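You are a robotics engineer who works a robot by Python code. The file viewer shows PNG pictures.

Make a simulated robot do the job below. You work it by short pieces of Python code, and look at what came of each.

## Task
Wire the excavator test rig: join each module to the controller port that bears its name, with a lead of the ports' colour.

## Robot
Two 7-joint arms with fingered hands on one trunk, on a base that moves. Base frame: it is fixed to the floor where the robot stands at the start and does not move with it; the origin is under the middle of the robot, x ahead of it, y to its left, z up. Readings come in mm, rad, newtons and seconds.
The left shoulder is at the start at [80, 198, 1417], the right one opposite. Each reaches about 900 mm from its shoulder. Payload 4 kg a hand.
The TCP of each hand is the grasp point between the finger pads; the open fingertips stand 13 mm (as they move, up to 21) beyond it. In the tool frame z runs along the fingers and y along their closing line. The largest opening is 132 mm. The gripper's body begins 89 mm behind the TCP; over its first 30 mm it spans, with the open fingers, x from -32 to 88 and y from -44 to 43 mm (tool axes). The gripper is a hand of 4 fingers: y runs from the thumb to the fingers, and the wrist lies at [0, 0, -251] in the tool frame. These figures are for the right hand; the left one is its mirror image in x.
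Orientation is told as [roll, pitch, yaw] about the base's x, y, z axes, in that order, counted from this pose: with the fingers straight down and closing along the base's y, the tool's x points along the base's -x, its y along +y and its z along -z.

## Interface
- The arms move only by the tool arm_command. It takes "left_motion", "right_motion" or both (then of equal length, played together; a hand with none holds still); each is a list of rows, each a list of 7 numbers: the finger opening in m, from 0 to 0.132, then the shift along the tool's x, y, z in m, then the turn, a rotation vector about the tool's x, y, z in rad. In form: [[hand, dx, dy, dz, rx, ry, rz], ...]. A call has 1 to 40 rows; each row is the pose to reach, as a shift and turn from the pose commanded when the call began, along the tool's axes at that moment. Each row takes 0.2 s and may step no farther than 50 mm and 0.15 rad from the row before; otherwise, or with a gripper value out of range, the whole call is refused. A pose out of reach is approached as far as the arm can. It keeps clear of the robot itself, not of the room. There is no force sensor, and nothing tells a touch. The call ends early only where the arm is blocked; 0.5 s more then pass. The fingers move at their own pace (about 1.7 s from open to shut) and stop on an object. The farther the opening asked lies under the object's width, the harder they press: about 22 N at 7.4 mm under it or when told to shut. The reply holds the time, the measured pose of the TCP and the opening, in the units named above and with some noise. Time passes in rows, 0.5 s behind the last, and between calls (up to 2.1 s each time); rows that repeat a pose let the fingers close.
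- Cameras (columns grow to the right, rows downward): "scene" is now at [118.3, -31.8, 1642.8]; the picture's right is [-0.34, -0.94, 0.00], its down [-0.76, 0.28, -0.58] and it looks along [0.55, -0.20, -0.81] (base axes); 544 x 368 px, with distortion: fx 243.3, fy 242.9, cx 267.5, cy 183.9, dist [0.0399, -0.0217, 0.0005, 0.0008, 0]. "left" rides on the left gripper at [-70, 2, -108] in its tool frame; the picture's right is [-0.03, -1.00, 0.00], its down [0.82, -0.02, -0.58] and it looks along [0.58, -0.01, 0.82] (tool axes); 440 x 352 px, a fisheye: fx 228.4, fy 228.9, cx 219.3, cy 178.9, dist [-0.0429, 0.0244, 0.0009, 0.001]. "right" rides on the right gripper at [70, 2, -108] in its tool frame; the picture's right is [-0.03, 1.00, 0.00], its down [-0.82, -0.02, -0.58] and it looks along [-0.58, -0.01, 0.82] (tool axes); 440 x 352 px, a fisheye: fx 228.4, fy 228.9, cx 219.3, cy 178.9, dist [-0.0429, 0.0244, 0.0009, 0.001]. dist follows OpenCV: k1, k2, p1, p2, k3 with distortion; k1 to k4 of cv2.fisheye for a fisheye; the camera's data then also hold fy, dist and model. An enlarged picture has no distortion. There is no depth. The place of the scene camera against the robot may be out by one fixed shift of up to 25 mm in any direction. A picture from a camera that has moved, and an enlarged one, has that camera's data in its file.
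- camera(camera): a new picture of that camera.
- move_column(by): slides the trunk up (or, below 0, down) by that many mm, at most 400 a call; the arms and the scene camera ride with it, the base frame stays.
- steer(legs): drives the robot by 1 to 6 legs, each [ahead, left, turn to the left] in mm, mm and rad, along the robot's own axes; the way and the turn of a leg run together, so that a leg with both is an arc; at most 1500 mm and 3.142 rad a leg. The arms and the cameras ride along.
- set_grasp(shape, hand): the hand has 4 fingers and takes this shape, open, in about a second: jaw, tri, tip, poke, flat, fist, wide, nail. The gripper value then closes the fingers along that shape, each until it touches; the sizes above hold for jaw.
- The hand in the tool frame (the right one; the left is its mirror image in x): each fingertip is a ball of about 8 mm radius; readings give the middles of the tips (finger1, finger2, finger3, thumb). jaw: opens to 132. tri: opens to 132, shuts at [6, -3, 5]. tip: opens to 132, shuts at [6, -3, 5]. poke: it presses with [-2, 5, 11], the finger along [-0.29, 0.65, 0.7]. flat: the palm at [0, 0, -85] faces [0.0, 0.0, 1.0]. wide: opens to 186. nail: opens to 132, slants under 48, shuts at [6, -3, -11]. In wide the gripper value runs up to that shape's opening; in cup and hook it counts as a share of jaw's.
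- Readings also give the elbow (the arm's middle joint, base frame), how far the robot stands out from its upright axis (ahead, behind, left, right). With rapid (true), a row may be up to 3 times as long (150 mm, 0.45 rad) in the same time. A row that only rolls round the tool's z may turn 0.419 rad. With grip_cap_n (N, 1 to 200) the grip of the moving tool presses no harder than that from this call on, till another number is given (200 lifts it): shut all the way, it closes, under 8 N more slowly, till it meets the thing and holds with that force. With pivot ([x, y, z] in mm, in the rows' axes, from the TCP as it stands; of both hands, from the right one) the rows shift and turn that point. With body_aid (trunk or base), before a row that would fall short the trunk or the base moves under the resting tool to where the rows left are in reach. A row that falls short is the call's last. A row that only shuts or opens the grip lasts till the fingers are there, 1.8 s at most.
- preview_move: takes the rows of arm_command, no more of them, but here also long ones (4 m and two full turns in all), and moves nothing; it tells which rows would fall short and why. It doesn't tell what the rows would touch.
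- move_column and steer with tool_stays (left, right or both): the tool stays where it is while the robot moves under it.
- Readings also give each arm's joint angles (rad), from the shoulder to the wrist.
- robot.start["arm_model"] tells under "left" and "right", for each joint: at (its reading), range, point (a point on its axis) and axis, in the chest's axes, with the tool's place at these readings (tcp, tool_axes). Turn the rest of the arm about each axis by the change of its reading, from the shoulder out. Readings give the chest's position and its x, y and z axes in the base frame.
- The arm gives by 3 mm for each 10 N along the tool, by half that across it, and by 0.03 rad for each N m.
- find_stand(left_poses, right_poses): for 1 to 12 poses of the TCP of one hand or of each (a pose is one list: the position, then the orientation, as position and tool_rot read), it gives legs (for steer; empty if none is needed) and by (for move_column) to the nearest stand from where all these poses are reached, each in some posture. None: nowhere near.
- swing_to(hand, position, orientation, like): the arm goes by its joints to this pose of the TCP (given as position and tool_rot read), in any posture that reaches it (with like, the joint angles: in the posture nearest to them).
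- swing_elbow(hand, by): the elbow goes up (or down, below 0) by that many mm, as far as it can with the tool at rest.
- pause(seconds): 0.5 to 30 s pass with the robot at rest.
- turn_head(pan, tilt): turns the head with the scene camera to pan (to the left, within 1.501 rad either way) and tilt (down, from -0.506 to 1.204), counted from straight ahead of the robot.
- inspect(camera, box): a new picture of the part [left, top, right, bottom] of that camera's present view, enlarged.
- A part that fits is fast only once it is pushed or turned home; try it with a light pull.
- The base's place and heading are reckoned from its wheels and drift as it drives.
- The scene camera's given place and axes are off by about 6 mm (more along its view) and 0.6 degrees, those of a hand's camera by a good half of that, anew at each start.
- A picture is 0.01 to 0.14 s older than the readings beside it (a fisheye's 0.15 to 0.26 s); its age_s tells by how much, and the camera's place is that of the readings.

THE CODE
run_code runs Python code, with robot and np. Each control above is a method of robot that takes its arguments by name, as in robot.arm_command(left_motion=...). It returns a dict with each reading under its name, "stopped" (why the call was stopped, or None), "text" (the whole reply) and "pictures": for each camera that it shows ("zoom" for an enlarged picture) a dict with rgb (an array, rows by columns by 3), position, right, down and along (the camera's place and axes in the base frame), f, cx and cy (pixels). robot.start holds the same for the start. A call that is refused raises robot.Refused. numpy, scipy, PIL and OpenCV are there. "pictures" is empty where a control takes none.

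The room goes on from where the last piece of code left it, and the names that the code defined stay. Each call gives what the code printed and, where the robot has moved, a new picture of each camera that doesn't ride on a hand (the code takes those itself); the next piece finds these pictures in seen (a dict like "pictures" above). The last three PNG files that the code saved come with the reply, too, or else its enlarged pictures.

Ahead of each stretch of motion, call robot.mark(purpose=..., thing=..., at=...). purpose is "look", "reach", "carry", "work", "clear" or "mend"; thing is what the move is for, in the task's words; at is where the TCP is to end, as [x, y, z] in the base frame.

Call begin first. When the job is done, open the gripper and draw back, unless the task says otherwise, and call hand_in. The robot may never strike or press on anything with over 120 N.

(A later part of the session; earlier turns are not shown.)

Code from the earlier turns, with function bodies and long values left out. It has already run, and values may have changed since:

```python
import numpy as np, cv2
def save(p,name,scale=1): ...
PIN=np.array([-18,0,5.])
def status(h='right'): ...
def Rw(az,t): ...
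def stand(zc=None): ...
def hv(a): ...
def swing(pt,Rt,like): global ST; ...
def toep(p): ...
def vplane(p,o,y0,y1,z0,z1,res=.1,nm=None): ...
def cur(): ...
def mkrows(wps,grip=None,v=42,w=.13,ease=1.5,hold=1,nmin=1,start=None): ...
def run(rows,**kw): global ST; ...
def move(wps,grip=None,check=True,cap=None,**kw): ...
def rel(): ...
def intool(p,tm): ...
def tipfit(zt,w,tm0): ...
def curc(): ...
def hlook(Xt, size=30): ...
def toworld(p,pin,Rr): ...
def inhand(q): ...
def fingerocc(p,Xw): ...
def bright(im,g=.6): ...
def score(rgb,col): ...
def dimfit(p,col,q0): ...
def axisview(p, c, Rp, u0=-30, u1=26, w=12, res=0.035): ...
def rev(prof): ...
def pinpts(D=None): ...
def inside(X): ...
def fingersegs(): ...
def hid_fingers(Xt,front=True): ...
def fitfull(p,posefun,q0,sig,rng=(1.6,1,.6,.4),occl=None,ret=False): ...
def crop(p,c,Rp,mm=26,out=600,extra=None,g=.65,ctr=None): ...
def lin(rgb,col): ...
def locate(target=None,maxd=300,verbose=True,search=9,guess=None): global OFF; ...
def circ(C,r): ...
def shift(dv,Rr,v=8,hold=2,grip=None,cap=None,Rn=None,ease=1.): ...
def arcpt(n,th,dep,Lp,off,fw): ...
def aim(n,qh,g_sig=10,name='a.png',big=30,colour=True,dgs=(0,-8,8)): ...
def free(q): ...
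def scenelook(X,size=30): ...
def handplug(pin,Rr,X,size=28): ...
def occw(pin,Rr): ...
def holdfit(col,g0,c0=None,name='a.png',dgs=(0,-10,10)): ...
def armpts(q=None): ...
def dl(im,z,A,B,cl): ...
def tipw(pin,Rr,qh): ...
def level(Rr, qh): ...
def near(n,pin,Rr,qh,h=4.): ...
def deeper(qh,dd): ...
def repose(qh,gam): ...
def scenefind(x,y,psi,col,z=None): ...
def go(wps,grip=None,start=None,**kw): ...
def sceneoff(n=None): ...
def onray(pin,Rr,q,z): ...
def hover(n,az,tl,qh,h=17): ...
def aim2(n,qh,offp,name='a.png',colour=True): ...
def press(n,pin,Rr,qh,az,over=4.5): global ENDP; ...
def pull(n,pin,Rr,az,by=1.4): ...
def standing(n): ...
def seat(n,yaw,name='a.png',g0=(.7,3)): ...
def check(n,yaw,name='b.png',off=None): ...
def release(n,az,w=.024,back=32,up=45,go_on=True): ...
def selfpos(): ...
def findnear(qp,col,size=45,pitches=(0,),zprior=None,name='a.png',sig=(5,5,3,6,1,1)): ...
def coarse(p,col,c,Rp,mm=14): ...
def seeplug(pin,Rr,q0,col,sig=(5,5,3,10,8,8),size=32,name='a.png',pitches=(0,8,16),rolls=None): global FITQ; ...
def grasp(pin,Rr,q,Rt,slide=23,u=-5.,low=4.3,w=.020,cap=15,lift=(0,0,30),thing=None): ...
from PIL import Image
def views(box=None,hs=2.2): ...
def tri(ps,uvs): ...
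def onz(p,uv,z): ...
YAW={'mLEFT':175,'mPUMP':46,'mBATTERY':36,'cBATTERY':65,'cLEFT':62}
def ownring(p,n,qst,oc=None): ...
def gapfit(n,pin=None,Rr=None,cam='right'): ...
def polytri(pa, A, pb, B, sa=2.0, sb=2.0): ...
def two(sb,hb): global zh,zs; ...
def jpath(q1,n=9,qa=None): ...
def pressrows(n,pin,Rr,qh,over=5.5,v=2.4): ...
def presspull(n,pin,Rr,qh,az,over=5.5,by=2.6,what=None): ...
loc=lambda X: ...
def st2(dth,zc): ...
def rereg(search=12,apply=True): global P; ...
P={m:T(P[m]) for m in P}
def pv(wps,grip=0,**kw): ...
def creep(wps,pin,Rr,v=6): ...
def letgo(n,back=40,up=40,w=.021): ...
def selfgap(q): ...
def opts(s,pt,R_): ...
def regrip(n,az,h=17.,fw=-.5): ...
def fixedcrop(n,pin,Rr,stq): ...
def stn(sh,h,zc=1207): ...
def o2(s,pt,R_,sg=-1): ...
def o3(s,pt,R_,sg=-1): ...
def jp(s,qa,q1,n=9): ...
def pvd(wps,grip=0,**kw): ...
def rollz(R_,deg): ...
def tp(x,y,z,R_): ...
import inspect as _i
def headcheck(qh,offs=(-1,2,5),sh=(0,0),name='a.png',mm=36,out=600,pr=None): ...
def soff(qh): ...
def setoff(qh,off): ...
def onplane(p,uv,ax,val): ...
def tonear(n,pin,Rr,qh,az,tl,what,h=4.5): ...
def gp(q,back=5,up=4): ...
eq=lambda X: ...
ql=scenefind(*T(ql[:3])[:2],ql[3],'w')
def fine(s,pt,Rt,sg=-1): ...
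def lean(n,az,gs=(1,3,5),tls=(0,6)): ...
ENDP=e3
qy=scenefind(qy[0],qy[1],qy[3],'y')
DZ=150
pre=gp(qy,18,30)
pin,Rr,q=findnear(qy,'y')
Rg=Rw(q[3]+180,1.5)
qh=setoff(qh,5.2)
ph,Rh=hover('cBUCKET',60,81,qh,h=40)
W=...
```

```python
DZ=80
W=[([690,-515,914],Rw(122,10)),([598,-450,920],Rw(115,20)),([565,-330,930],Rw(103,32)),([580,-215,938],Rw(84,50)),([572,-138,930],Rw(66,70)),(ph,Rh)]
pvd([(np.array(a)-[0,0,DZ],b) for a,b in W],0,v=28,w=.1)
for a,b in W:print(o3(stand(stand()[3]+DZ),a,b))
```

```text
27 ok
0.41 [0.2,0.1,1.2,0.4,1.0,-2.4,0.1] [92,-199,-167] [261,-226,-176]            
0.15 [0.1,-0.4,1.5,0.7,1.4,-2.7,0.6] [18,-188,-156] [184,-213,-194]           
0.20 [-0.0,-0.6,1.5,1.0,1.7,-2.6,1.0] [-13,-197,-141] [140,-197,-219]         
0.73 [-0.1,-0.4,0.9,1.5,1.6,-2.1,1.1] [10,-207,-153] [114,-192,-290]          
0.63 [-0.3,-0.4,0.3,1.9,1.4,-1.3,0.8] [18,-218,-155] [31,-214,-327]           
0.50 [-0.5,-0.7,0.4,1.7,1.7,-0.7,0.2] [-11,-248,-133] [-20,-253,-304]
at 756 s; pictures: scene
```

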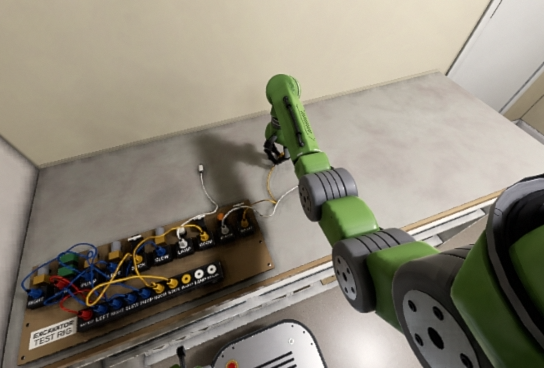

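```python
DZ=85
W=[([690,-515,917],Rw(124,22)),([603,-445,920],Rw(118,40)),([570,-330,925],Rw(106,50)),([585,-215,932],Rw(86,58)),([572,-138,926],Rw(67,72)),(ph,Rh)]
pvd([(np.array(a)-[0,0,DZ],b) for a,b in W],0,v=28,w=.1)
for a,b in W:print(o3(stand(stand()[3]+DZ),a,b))
```

```text
26 ok
0.26 [0.2,0.3,1.0,0.3,1.3,-2.5,0.2] [131,-209,-158] [299,-246,-159]           
0.02 [0.3,-0.0,1.4,0.2,1.8,-2.8,0.6] [77,-197,-168] [244,-240,-162]           
0.17 [0.1,-0.4,1.5,0.5,1.9,-2.6,0.8] [12,-188,-154] [175,-210,-201]           
0.78 [-0.1,-0.4,0.7,1.5,1.7,-2.1,1.0] [19,-201,-157] [117,-194,-298]          
0.65 [-0.3,-0.4,0.2,1.9,1.4,-1.3,0.8] [22,-215,-157] [30,-213,-329]           
0.55 [-0.5,-0.6,0.3,1.8,1.7,-0.7,0.2] [-4,-244,-138] [-20,-253,-309]
at 756 s; pictures: scene
```

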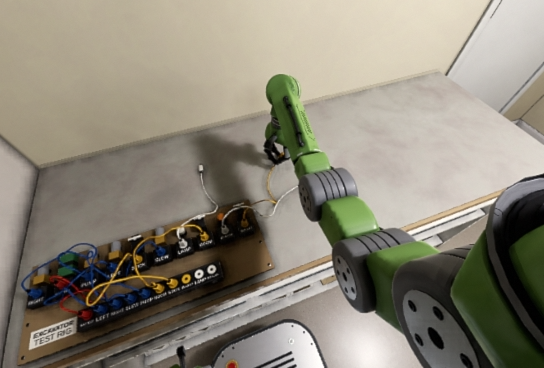

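```python
s_=stand(stand()[3]+DZ)
for pt in ([690,-515,917],[610,-445,915],[572,-330,922]):
    print(pt)
    for az in (80,92,104,116):
        print('  ',az,*[str(t)+': '+o3(s_,pt,Rw(az,t))[:42].ljust(43) for t in (0,20,40)])
```

```text
[690, -515, 917]
   80 0: 0.51 [0.1,0.0,1.1,0.7,0.9,-2.4,0.9] [80,-1  20: 0.51 [0.3,0.0,1.1,0.6,1.2,-2.4,0.8] [86,-1  40: 0.43 [0.4,0.2,1.0,0.5,1.6,-2.4,0.7] [102,- 
   92 0: 0.51 [0.1,-0.0,1.1,0.7,0.9,-2.4,0.7] [77,-  20: 0.47 [0.3,0.1,1.1,0.5,1.2,-2.4,0.6] [96,-2  40: 0.33 [0.4,0.3,0.9,0.4,1.6,-2.5,0.6] [129,- 
   104 0: 0.51 [0.1,-0.0,1.1,0.7,0.9,-2.4,0.4] [73,-  20: 0.35 [0.2,0.2,1.0,0.5,1.3,-2.5,0.5] [109,-  40: 0.23 [0.4,0.5,0.7,0.3,1.7,-2.6,0.5] [155,- 
   116 0: 0.49 [0.1,-0.0,1.2,0.7,0.9,-2.4,0.2] [70,-  20: 0.34 [0.2,0.2,1.1,0.4,1.3,-2.5,0.3] [118,-  40: 0.12 [0.3,0.7,0.5,0.3,1.7,-2.7,0.4] [179,- 
[610, -445, 915]
   80 0: 0.31 [-0.1,-0.4,1.2,1.1,1.0,-2.5,1.2] [17,  20: 0.37 [0.2,-0.4,1.3,1.0,1.3,-2.5,1.0] [11,-  40: 0.35 [0.4,-0.4,1.3,0.8,1.6,-2.4,0.8] [19,- 
   92 0: 0.31 [-0.1,-0.4,1.2,1.1,1.0,-2.5,0.9] [14,  20: 0.29 [0.2,-0.4,1.4,0.9,1.4,-2.5,0.8] [14,-  40: 0.26 [0.3,-0.3,1.3,0.6,1.7,-2.6,0.8] [37,- 
   104 0: 0.31 [-0.1,-0.4,1.2,1.1,1.0,-2.5,0.7] [11,  20: 0.22 [0.1,-0.4,1.4,0.7,1.4,-2.6,0.6] [20,-  40: 0.21 [0.3,-0.1,1.4,0.3,1.7,-2.7,0.6] [57,- 
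   116 0: 0.31 [-0.1,-0.4,1.3,1.1,1.0,-2.5,0.5] [8,-  20: 0.17 [0.1,-0.3,1.4,0.7,1.4,-2.7,0.6] [31,-  40: 0.08 [0.3,0.0,1.3,0.2,1.7,-2.8,0.5] [80,-1 
[572, -330, 922]
   80 0: 0.31 [-0.4,-0.5,1.3,1.1,1.0,-2.5,1.5] [0,-  20: 0.41 [-0.1,-0.6,1.2,1.4,1.3,-2.4,1.3] [-10  40: 0.53 [0.1,-0.6,1.1,1.4,1.6,-2.3,1.1] [-14, 
   92 0: 0.31 [-0.4,-0.5,1.4,1.1,1.0,-2.5,1.3] [-2,  20: 0.36 [-0.1,-0.6,1.3,1.2,1.4,-2.5,1.1] [-11  40: 0.36 [0.1,-0.5,1.2,1.2,1.7,-2.5,1.0] [-5,- 
   104 0: 0.30 [-0.4,-0.6,1.4,1.1,1.0,-2.5,1.1] [-4,  20: 0.26 [-0.1,-0.6,1.4,1.1,1.4,-2.5,0.9] [-10  40: 0.26 [0.1,-0.5,1.4,0.8,1.8,-2.6,0.9] [1,-1 
   116 0: 0.29 [-0.4,-0.6,1.4,1.2,1.0,-2.5,0.9] [-7,  20: 0.17 [-0.2,-0.5,1.5,0.9,1.4,-2.6,0.8] [-7,  40: 0.12 [0.0,-0.4,1.5,0.5,1.7,-2.7,0.7] [16,-
at 756 s; pictures: none, as the robot has not moved
```

```python
W=[([690,-515,917],Rw(116,5)),([612,-445,918],Rw(104,6)),([574,-330,925],Rw(95,14)),([588,-215,934],Rw(80,45)),([574,-138,926],Rw(66,70)),(ph,Rh)]
assert pvd([(np.array(a)-[0,0,DZ],b) for a,b in W],0,v=28,w=.1)
for a,b in W:print(o3(s_,a,b))
robot.mark(purpose='carry',thing='second plug of the yellow BUCKET lead',at=(ph-Rh@PIN).tolist())
ST=robot.move_column(by=DZ);status()
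go(W[:4],0,v=28,w=.1,hold=0);print(ST['right_fingertips'])
views([140,170,340,310],2)
```

```text
28 ok
0.45 [0.1,0.0,1.2,0.6,1.0,-2.4,0.2] [78,-197,-168] [247,-218,-192]            
0.29 [0.0,-0.4,1.4,1.0,1.1,-2.5,0.7] [8,-197,-153] [166,-198,-222]            
0.30 [-0.2,-0.6,1.4,1.2,1.3,-2.5,1.1] [-10,-216,-142] [132,-186,-233]         
0.77 [-0.2,-0.4,0.8,1.6,1.5,-2.1,1.2] [20,-208,-157] [117,-189,-298]          
0.69 [-0.3,-0.5,0.4,1.8,1.4,-1.2,0.8] [8,-222,-150] [31,-213,-320]            
0.55 [-0.5,-0.6,0.3,1.8,1.7,-0.7,0.2] [-4,-244,-138] [-20,-253,-309]          
t 758.0 stop None right [772.5, -512.8, 923.9] [0.005, 0.027, -0.943] w 0.2 q [0.091, 0.52, 0.579, 0.712, 0.869, -2.307, 0.033]
t 762.3 n 20 stop None pinch [ 587.4 -214.8  934.2] w 0.2 q [-0.2, -0.7, 1.37, 1.15, 1.36, -1.9, 0.99]
[[18.4, 4.3, 4.8], [-17.4, 10.6, 4.4], [-18.1, -12.2, 5.3], [17.7, -4.7, 5.7]]
at 762 s; pictures: scene, z.png, h.png
```

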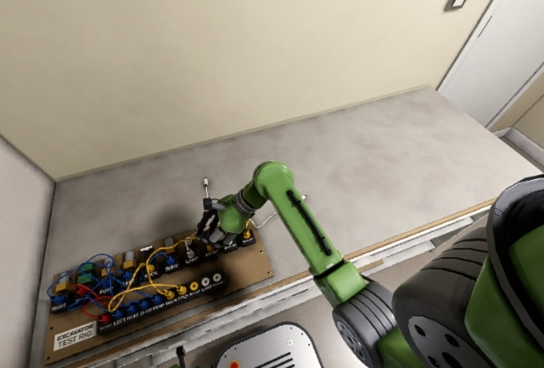

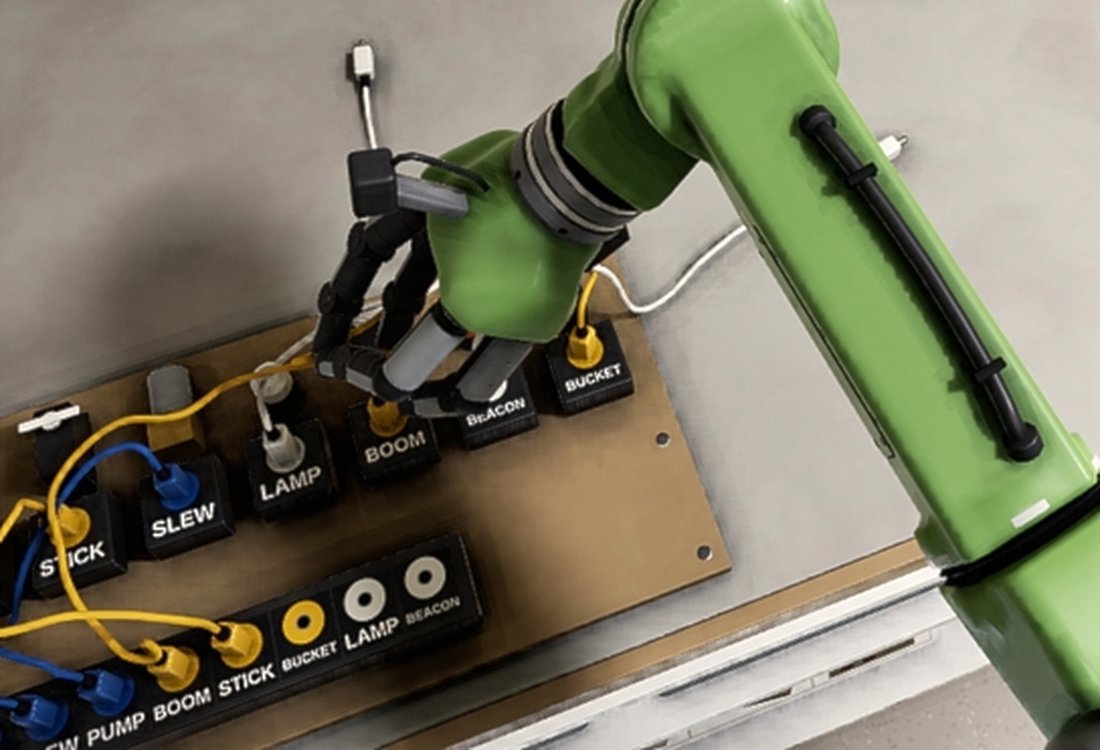

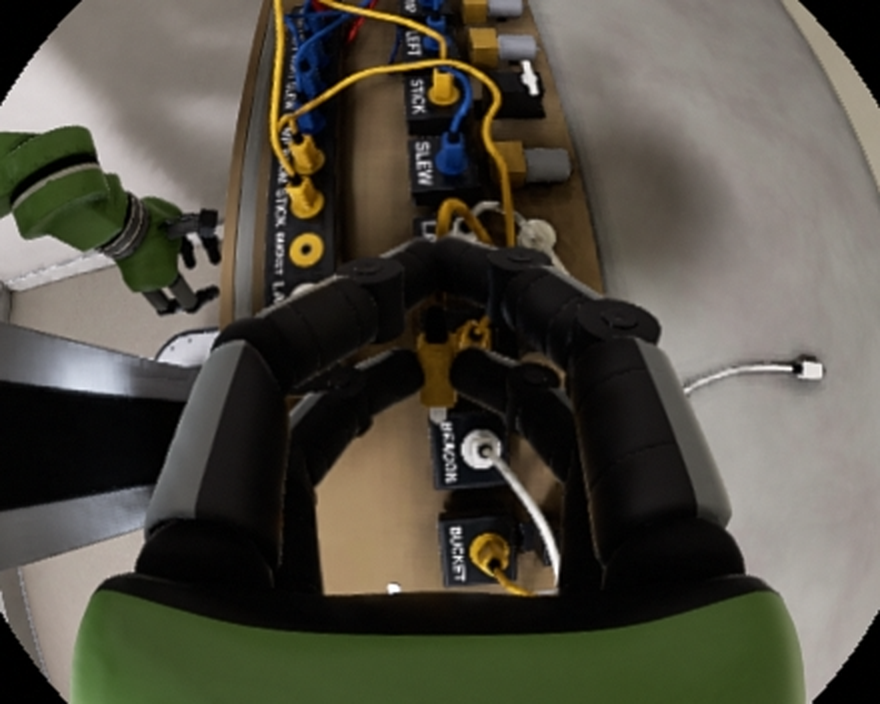

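```python
go(W[4:],0,v=24,w=.09);print(ST['right_fingertips'])
views([120,190,320,325],2)
```

```text
t 765.0 n 11 stop None pinch [ 526.1 -120.3  895. ] w 0.2 q [-0.52, -0.85, 0.76, 1.47, 1.77, -0.72, 0.05]
[[18.4, 4.3, 4.8], [-17.4, 10.6, 4.4], [-18.1, -12.2, 5.3], [17.4, -5.0, 5.6]]
at 765 s; pictures: scene, z.png, h.png
```

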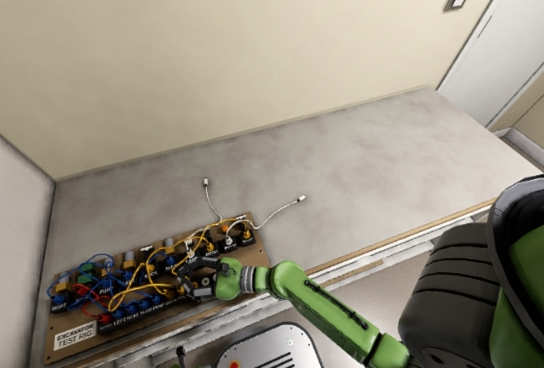

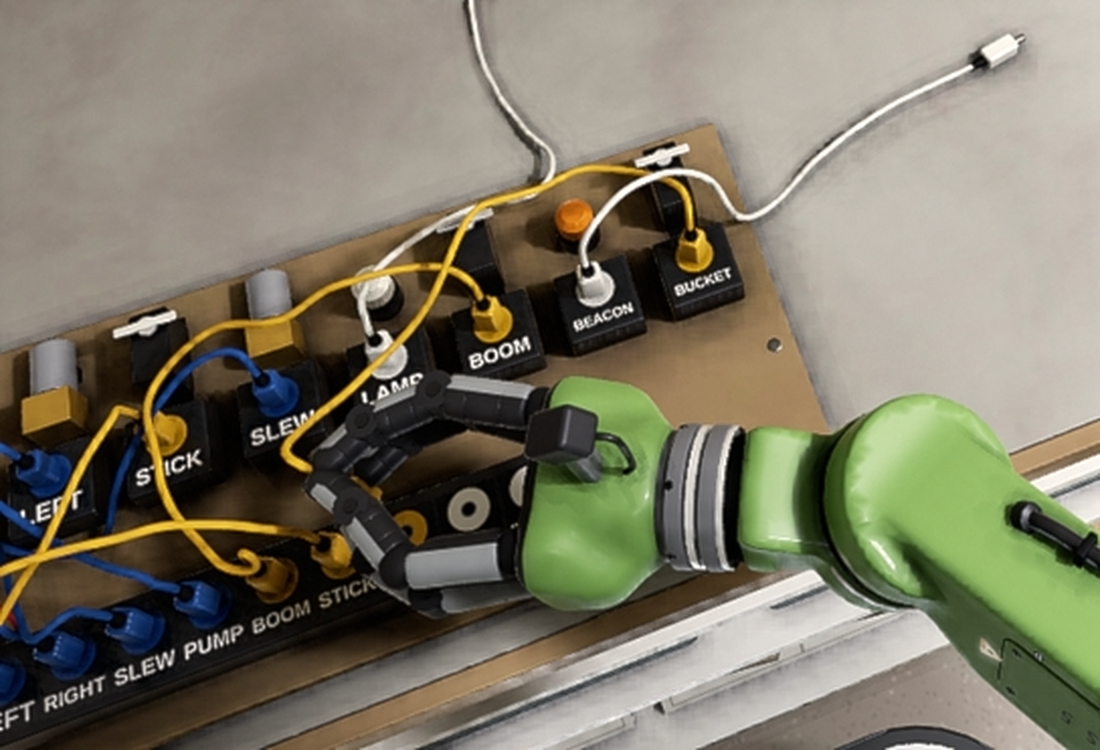

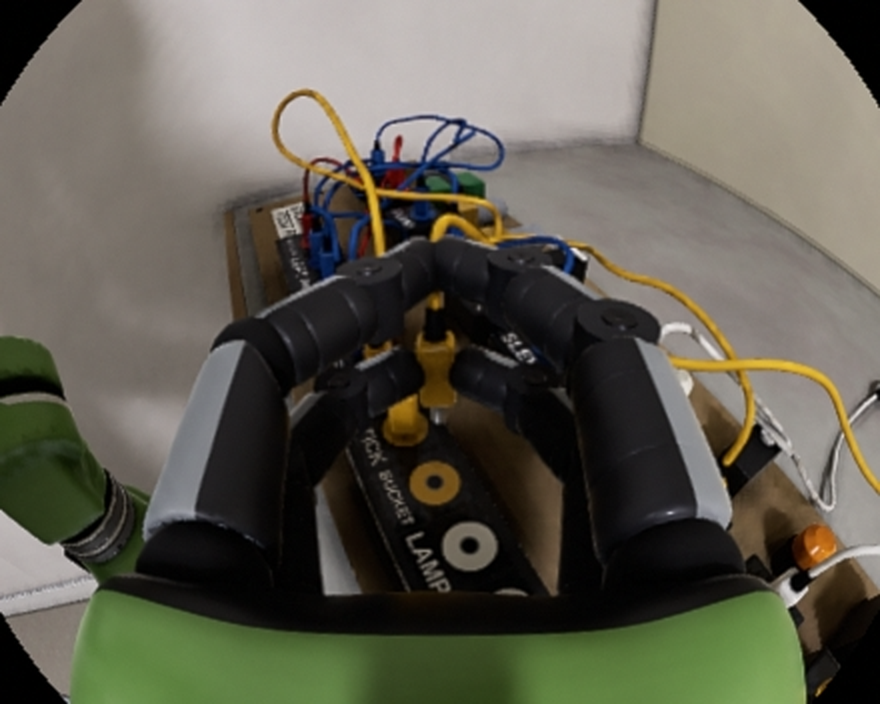

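```python
pin,Rr,qh=aim2('cBUCKET',qh,5.2,name='b.png')
tonear('cBUCKET',pin,Rr,qh,60,82,'second plug of the yellow BUCKET lead')
pin,Rr,qh=aim2('cBUCKET',qh,5.2,colour=False)
```

```text
inhand [-21.1  -1.1  10.3  93.5   0.4   0.4] (103, 119) pinch u,off [-2.8  1.2  5.5] | axis [-0.09 -0.19 -0.98] tilt 12.2 tip-port [ 3.   0.8 42.4] pinch-port [ 3.3 -0.2 65.4] OFF [ 2.1  0.4 -0.7]
  blended off 5.3 tip-port [ 2.9  0.6 42.6]
[ 523.9 -120.4  856.3] [-0.1  -0.17 -0.98]
t 766.6 n 7 stop None pinch [ 521.9 -119.9  853.9] w 0.2 q [-0.52, -0.75, 0.63, 1.4, 1.92, -0.74, -0.11]
inhand [-20.9  -0.9   9.8  95.7   2.2   0.1] (95, 120) pinch u,off [-2.3  1.   5. ] | axis [-0.09 -0.23 -0.97] tilt 14.1 tip-port [-0.4 -0.3  1.7] pinch-port [ 0.1 -0.1 24.1] OFF [ 2.5  1.7 -2.5]
  blended off 5.1 tip-port [-0.3 -0.3  1.6]
at 768 s; pictures: scene, b.png, a.png
```

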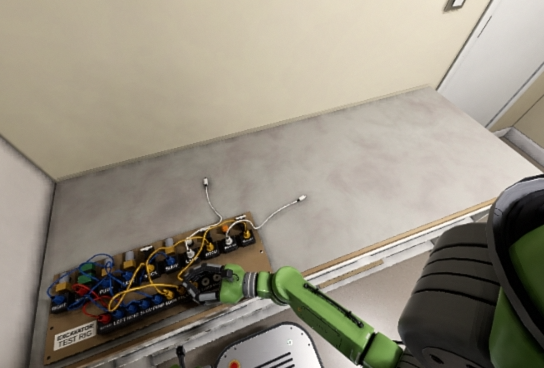

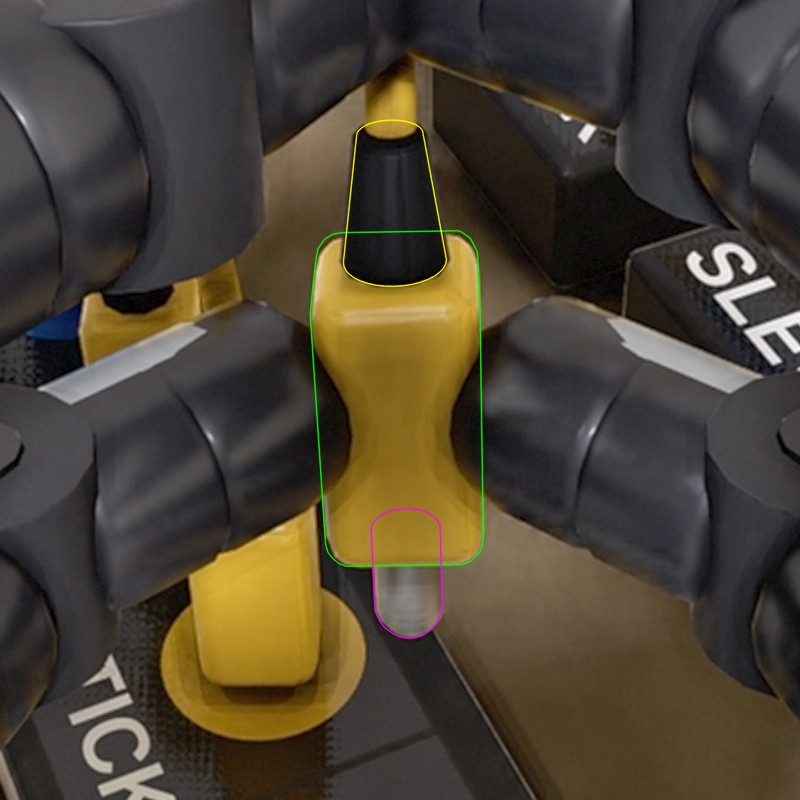

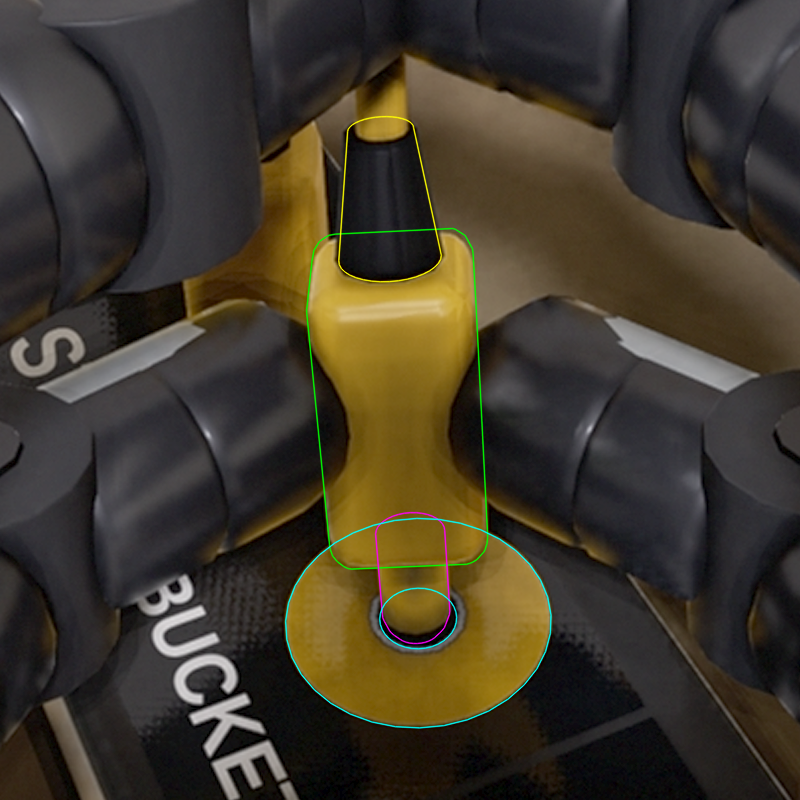

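```python
g,pin,Rr=presspull('cBUCKET',pin,Rr,qh,60,over=5.5,what='yellow plug in the controller port BUCKET')
```

```text
t 770.7 n 10 stop None pinch [ 521.1 -125.3  845.4] w 0.2 q [-0.5, -0.72, 0.59, 1.38, 1.98, -0.77, -0.16]
seat gap 4.17 [59.1 -5.   2.7] (86, 112) pinch-port [-1.  -3.3 18.9]
short of command [0.7 1.6 9.1] [[18.4, 4.3, 4.8], [-17.4, 10.6, 4.4], [-18.2, -11.6, 4.2], [18.5, -3.5, 5.0]]
NOT PULLED
at 771 s; pictures: scene, a.png
```

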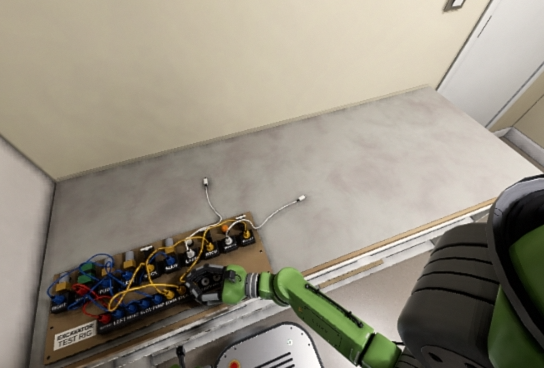

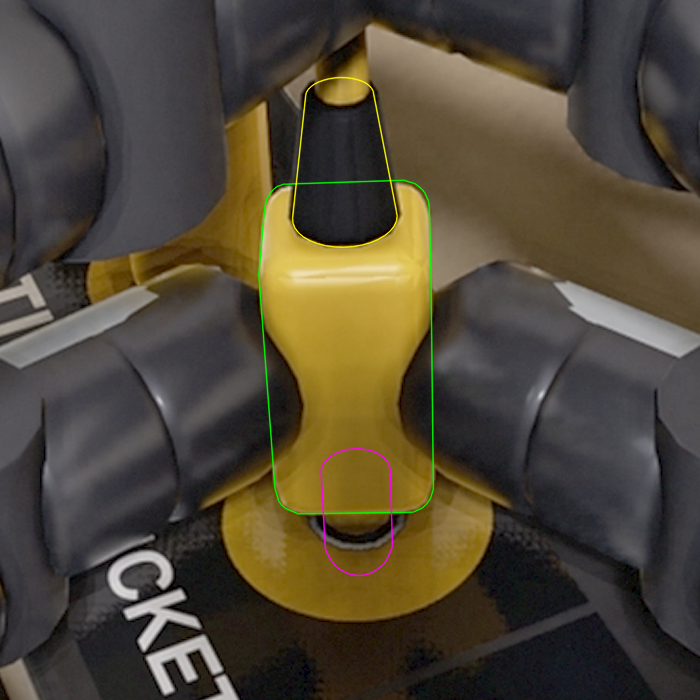

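```python
n='cBUCKET'
def lean(n,az,gs=(1,3,5),tls=(0,5)):
    pin,Rr=locate(n,verbose=False);p=handplug(pin,Rr,P[n]+[0,0,15],30);a=np.radians(az)
    o=max([fitfull(p,standing(n),[g_,az,-tl*np.sin(a),tl*np.cos(a)],[3,4,4,4],rng=(1.6,1.1,.7,.45),occl=occw(pin,Rr)) for g_ in gs for tl in tls],key=lambda o:o[1])
    save(crop(p,*standing(n)(o[0]),out=700,g=.55),'a.png');c_,Rp_=standing(n)(o[0])
    print(o[0].round(1),o[1:],'pinch in plug',((pin-c_)@Rp_).round(1),'pinch-port',(pin-P[n]).round(1),'short',(pin-ENDP).round(1),ST['right_fingertips']);return pin,Rr,o[0]
robot.mark(purpose='mend',thing='yellow plug in the controller port BUCKET',at=(P[n]+[-2.2,-5.4,18.5]-Rr@PIN).tolist())
e1=P[n]+[-2.7,-6.3,17.6];shift(e1-ENDP,Rr,v=3,ease=0);ENDP=e1
pin,Rr,o=lean(n,60)
```

```text
t 771.8 n 5 stop None pinch [ 519.8 -124.5  846.4] w 0.2 q [-0.5, -0.74, 0.6, 1.39, 1.96, -0.76, -0.14]
[ 1.  59.  -2.9  1.4] (76, 109) pinch in plug [-3.1 -0.8 -5.6] pinch-port [-1.7 -4.2 16.4] short [ 1.   2.1 -1.2] [[18.4, 4.3, 4.8], [-17.4, 10.6, 4.4], [-18.2, -11.6, 4.2], [18.5, -3.5, 5.0]]
at 772 s; pictures: scene, a.png
```

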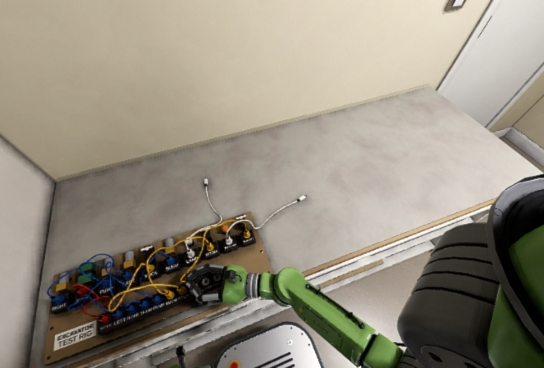

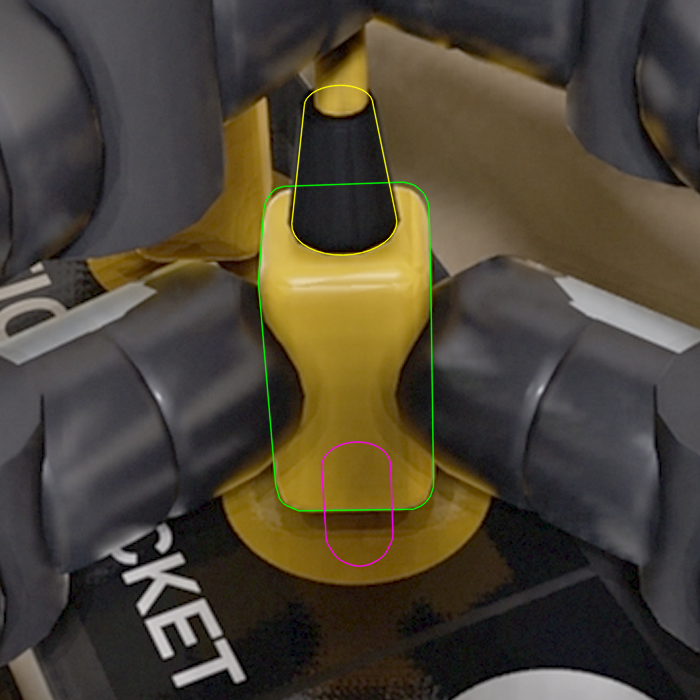

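```python
robot.mark(purpose='work',thing='yellow plug in the controller port BUCKET',at=(P[n]+[-2.2,-5.,15.5]-Rr@PIN).tolist())
e2=P[n]+[-2.9,-6.5,11.0];shift(e2-ENDP,Rr,v=2.4,ease=0);ENDP=e2
pin,Rr,o=lean(n,60,gs=(.7,2));a0=np.asarray(Image.open('a.png'))
e3=np.r_[P[n][:2]+[-2.4,-5.6],pin[2]+3.2];shift(e3-ENDP,Rr,v=2.6,ease=0);ENDP=e3;YAW[n]=59
pin,Rr,o=lean(n,60,gs=(.7,2));save(np.hstack([a0,np.asarray(Image.open('a.png'))]),'a.png')
```

```text
t 772.9 n 5 stop None pinch [ 520.5 -124.4  844.6] w 0.2 q [-0.5, -0.72, 0.59, 1.38, 1.97, -0.77, -0.15]
[ 0.9 59.4 -3.4  1.7] (76, 110) pinch in plug [-2.7 -0.8 -5.5] pinch-port [-1.6 -4.1 15.9] short [1.3 2.4 4.9] [[18.4, 4.3, 4.8], [-17.4, 10.6, 4.4], [-18.2, -11.6, 4.2], [18.5, -3.5, 5.0]]
t 774.2 n 6 stop None pinch [ 519.  -124.4  846.2] w 0.2 q [-0.5, -0.74, 0.6, 1.4, 1.95, -0.76, -0.13]
[ 1.1 58.8 -3.4  1.4] (76, 109) pinch in plug [-3.4 -0.7 -5.6] pinch-port [-1.7 -4.  16.8] short [ 0.7  1.6 -2.3] [[18.4, 4.3, 4.8], [-17.4, 10.6, 4.4], [-18.2, -11.6, 4.2], [18.5, -3.5, 5.0]]
at 774 s; pictures: scene, a.png
```

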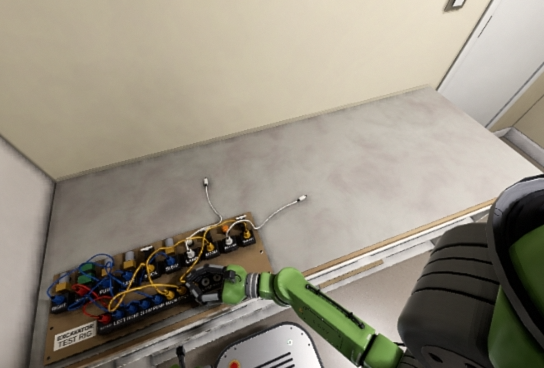

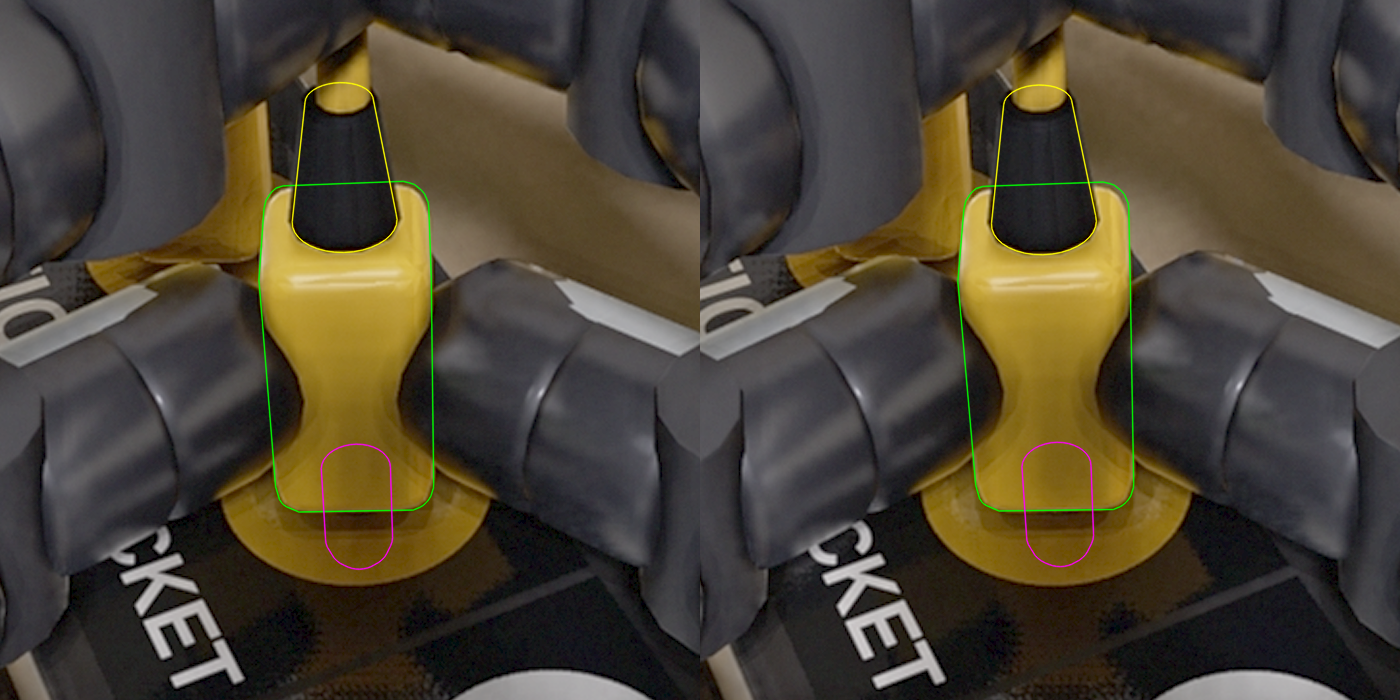

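```python
letgo('cBUCKET',back=36,up=45,w=.023)
ql=scenefind(ql[0],ql[1],ql[3],'w')
for zc in (1180,1150,1120,1090):
    print(zc,*[o3(stand(zc),gp(ql,5,l),Rw(ql[3]+180,t))[:44] for t,l in ((0,4.5),(-2,4.5),(-3.5,5))],o3(stand(zc),gp(ql,18,30),Rw(ql[3]+180,-3))[:44])
views([120,160,320,310],2)
```

```text
t 776.5 n 6 stop None pinch [ 502.8 -155.1  898.1] w 23.8 q [-0.37, -0.93, 0.71, 1.57, 1.83, -0.9, 0.08]
scene plug [ 876.5 -257.6  802.7  -14.7    0.1   -0.5] (137, 151)
1180 -                                            -                                            0.35 [-0.4,1.2,-0.1,0.5,0.6,-1.9,-0.5] [226, 0.53 [-0.4,1.1,0.1,0.6,0.7,-2.1,-0.3] [216,-
1150 -                                            0.29 [-0.4,1.3,-0.0,0.3,0.6,-1.9,-0.4] [229, 0.42 [-0.4,1.2,-0.0,0.5,0.6,-2.0,-0.4] [224, 0.50 [-0.4,1.1,0.2,0.5,0.7,-2.2,-0.3] [215,-
1120 -                                            0.37 [-0.4,1.3,0.0,0.4,0.7,-2.1,-0.4] [227,- 0.43 [-0.4,1.2,0.1,0.5,0.7,-2.1,-0.3] [222,- 0.48 [-0.4,1.1,0.2,0.5,0.8,-2.3,-0.2] [216,-
1090 -                                            0.36 [-0.4,1.3,-0.1,0.6,0.8,-2.2,-0.3] [230, 0.41 [-0.4,1.2,0.2,0.4,0.7,-2.2,-0.3] [223,- 0.48 [-0.4,1.1,0.3,0.5,0.9,-2.4,-0.2] [219,-
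at 777 s; pictures: scene, z.png, h.png
```

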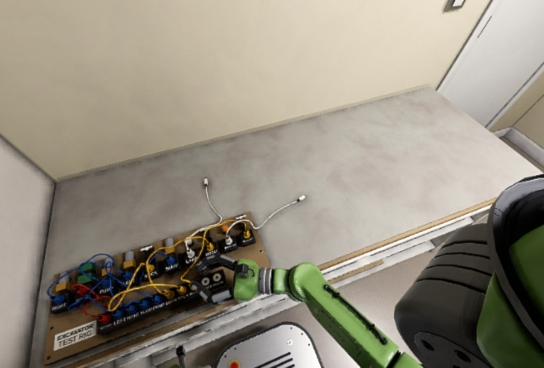

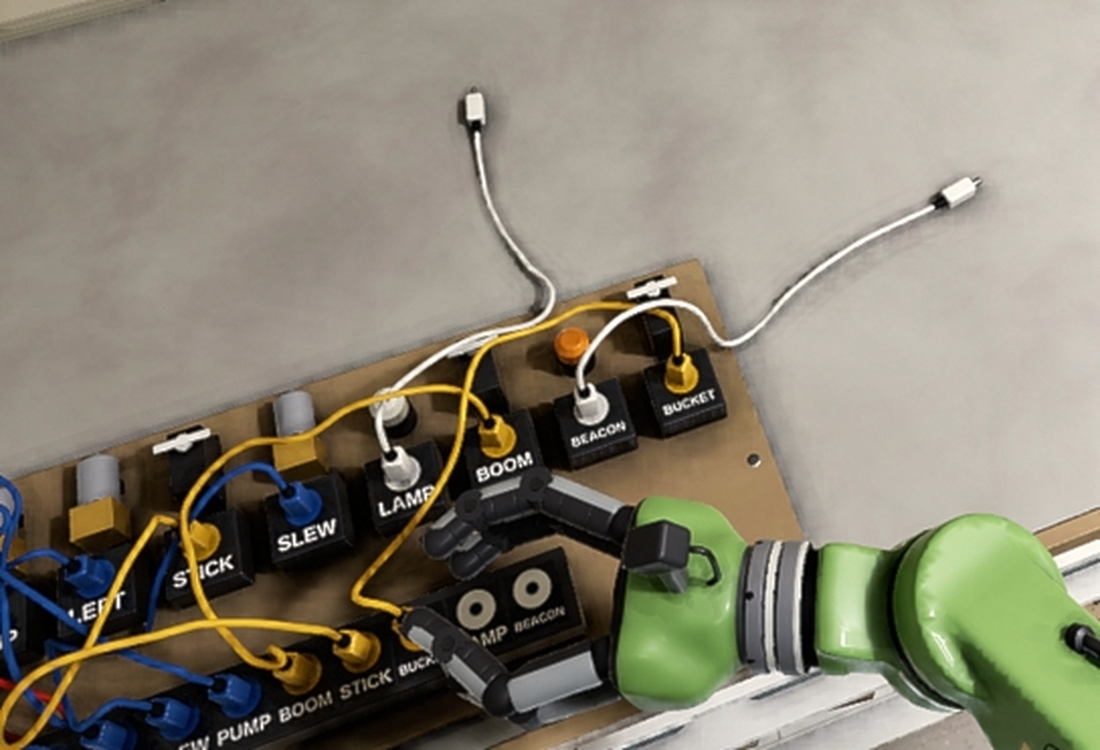

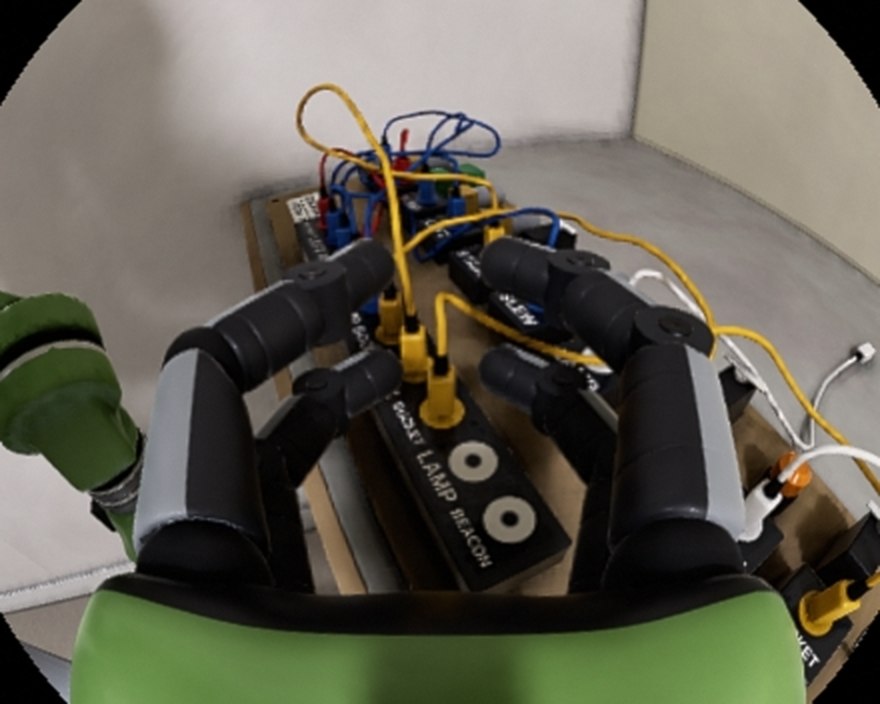

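```python
L=robot.camera(camera='left')['pictures']['left'];S=robot.camera(camera='scene')['pictures']['scene']
save(cv2.resize(np.asarray(L['rgb']),None,fx=2,fy=2),'a.png')
zz=robot.inspect(camera='scene',box=[160,300,340,368])['pictures']['zoom'];save(cv2.resize(np.asarray(zz['rgb']),None,fx=2,fy=2),'b.png')
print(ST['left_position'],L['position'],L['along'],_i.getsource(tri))
```

```text
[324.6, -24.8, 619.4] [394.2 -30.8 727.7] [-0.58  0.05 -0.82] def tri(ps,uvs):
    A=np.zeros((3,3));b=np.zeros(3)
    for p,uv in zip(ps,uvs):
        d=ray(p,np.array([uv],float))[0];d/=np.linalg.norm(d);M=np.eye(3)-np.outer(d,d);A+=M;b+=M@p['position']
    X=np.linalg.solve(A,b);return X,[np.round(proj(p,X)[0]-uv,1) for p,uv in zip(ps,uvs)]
at 777 s; pictures: a.png, b.png
```

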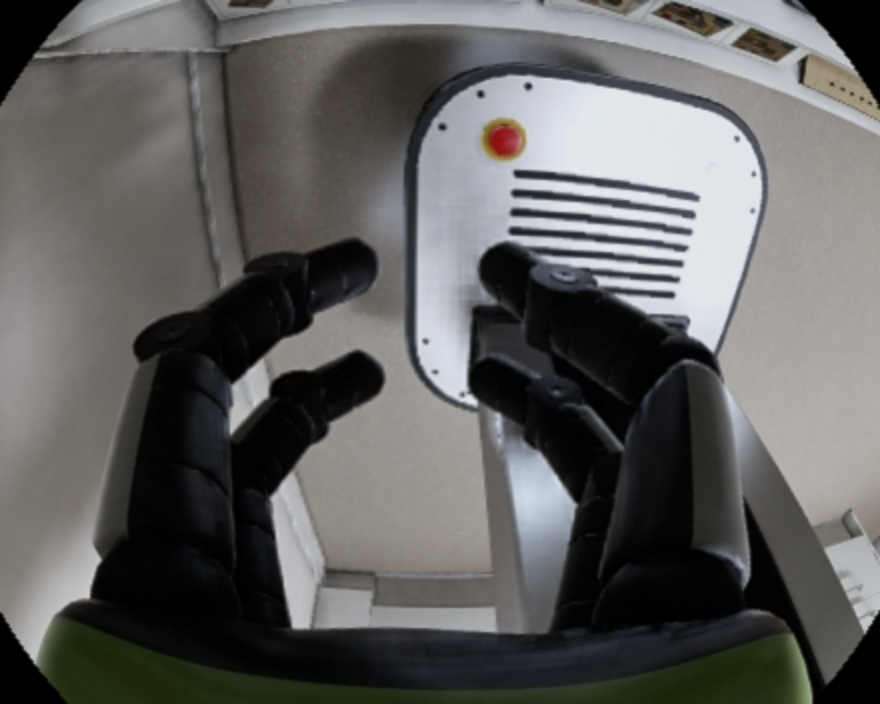

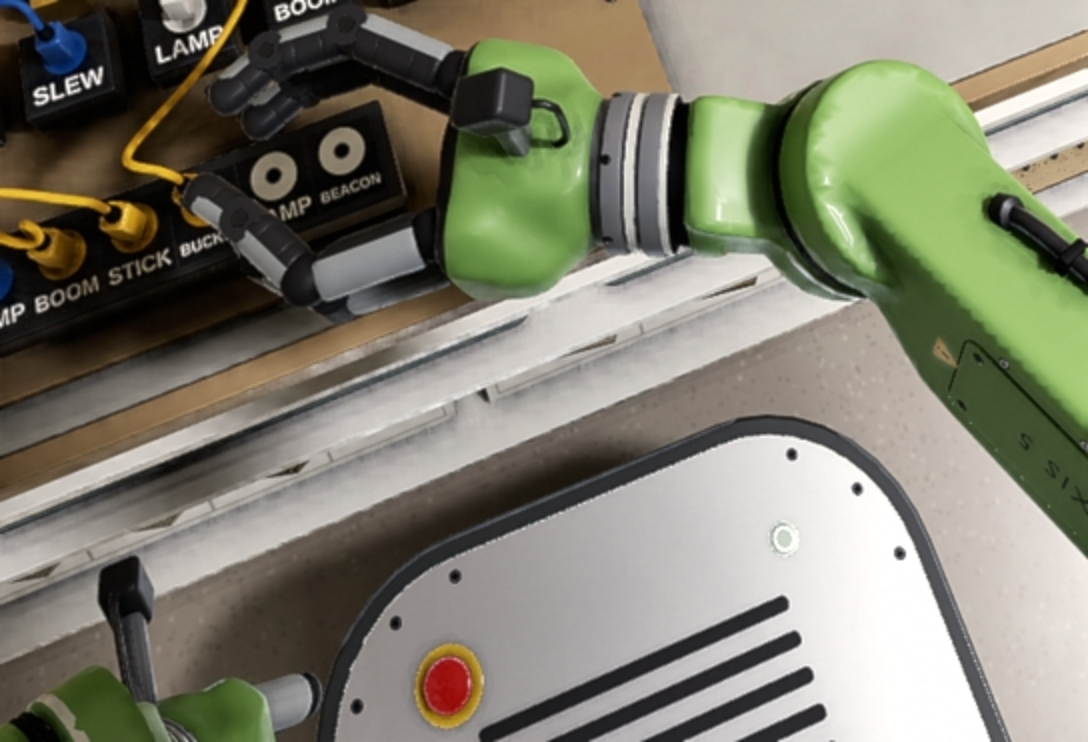

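```python
print(tri([L,zz],[np.array([505,140])/2,np.array([448,685])/2]),stand())
```

```text
(array([ 324.12, -105.22,  199.3 ]), [array([ 2.1, -2.8]), array([-1.7,  7.1])]) (170.9, -208.2, np.float64(-0.10177818605990029), 1323.7)
at 777 s; pictures: none, as the robot has not moved
```

```python
Rg=Rw(ql[3]+180,-3);DZ=192;pre=gp(ql,18,30)
W=[([565,-170,958],Rw(74,62)),([715,-210,1005],Rw(120,22)),(pre+[0,0,DZ],Rg)]
for a,b in W:print(o3(stand(),a,b))
assert pvd(W+[(gp(ql,5,5)+[0,0,DZ],Rg)],.021,v=38,w=.13)
robot.mark(purpose='reach',thing='second plug of the white LAMP lead',at=(gp(ql)-Rg@PIN).tolist())
go(W,.021,v=38,w=.13,hold=0)
if not ST['stopped']:
    ST=robot.move_column(by=-DZ);status()
    pin,Rr,q=findnear(ql,'w');print(q)
views(None,2)
```

```text
0.67 [-0.2,-0.5,0.6,1.8,1.5,-1.7,1.0] [2,-214,-148] [60,-201,-309]            
0.29 [-0.3,0.4,1.1,0.3,1.4,-2.5,0.8] [144,-173,-152] [303,-115,-124]          
0.56 [-0.4,1.1,0.2,0.6,0.8,-2.3,-0.2] [217,-143,-76] [376,-80,-94]            
22 ok
t 781.6 n 20 stop None pinch [ 858.7 -253.  1023.7] w 20.3 q [-0.37, 1.06, 0.17, 0.66, 0.83, -2.33, -0.19]
t 784.5 stop None right [840.3, -248.4, 837.4] [0.005, -0.053, -0.255] w 20.3 q [-0.372, 1.063, 0.15, 0.668, 0.831, -2.32, -0.199]
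plug [ 869.  -257.8  805.9  -14.8    1.3    0.2] (131, 150)
height over plug: by size 30.4, by reading 30.1
[ 868.81 -257.76  806.16  -14.76    1.31    0.21]
at 784 s; pictures: scene, a.png, h.png
```

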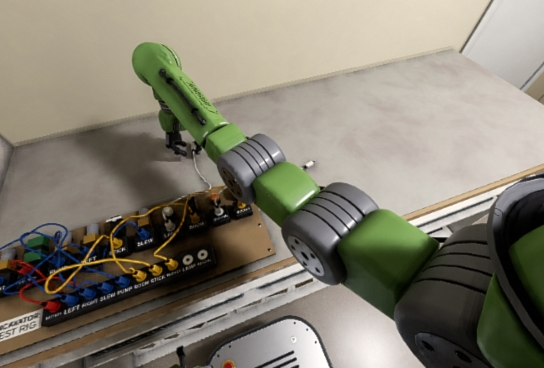

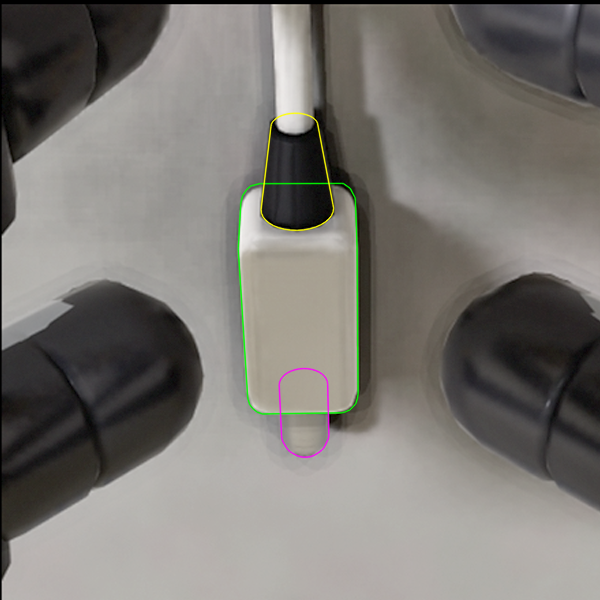

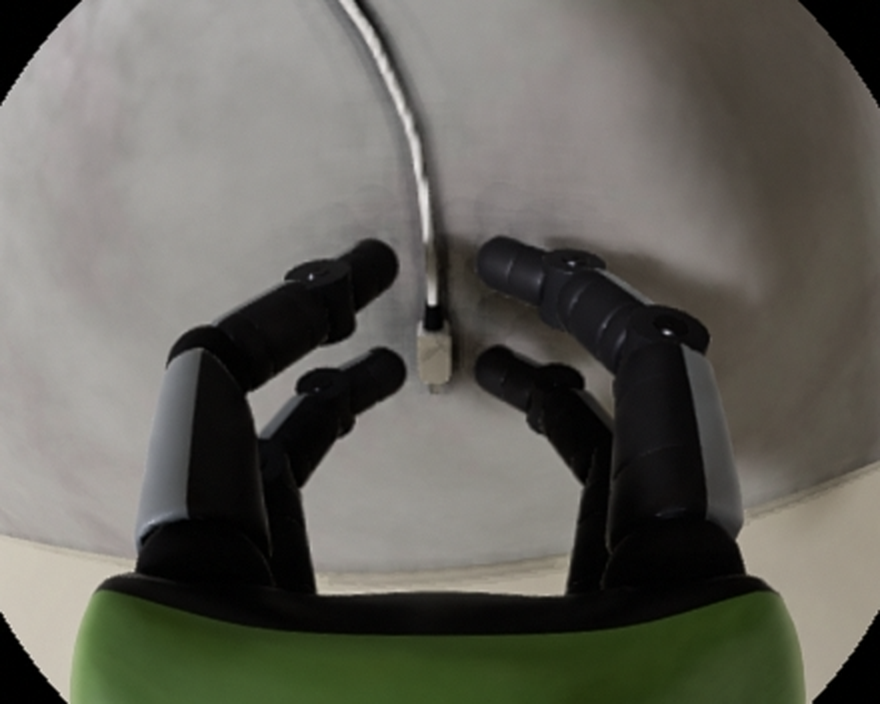

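```python
Rg=Rw(q[3]+180,-2.5);c,Rp=free(q)
assert pvd([(c-6.5*Rp[:,0]+[0,0,13],Rg),(c-6.5*Rp[:,0]+[0,0,4],Rg)],.02,v=8,w=.05,start=(pin,Rr))
tg=grasp(pin,Rr,q,Rg,slide=0,u=-6.5,low=4.0,lift=(-10,-3,28),thing='second plug of the white LAMP lead')
qh=holdfit('w',88)
views(None,2)
```

```text
7 ok
t 786.8 n 7 stop None pinch [ 865.7 -258.   810.9] w 3.8 q [-0.36, 1.14, 0.04, 0.6, 0.74, -2.18, -0.3]
short [-0.2 -0.6  3.6] [[18.3, 7.0, 5.2], [-17.9, 13.4, 7.1], [-18.2, -12.0, 6.3], [18.2, -9.2, 4.4]]
t 788.4 n 6 stop None pinch [ 856.1 -262.4  834.3] w 0.0 q [-0.36, 1.03, 0.19, 0.67, 0.86, -2.35, -0.19]
[[18.0, 4.0, 5.4], [-17.9, 12.2, 4.2], [-17.3, -9.8, 5.1], [17.9, -2.9, 5.2]]
inhand [-27.7   1.5  13.4  92.3   0.5   0.7] (98, 115) pinch u,off [-9.3 -1.3  8.8]
at 792 s; pictures: scene, a.png, h.png
```

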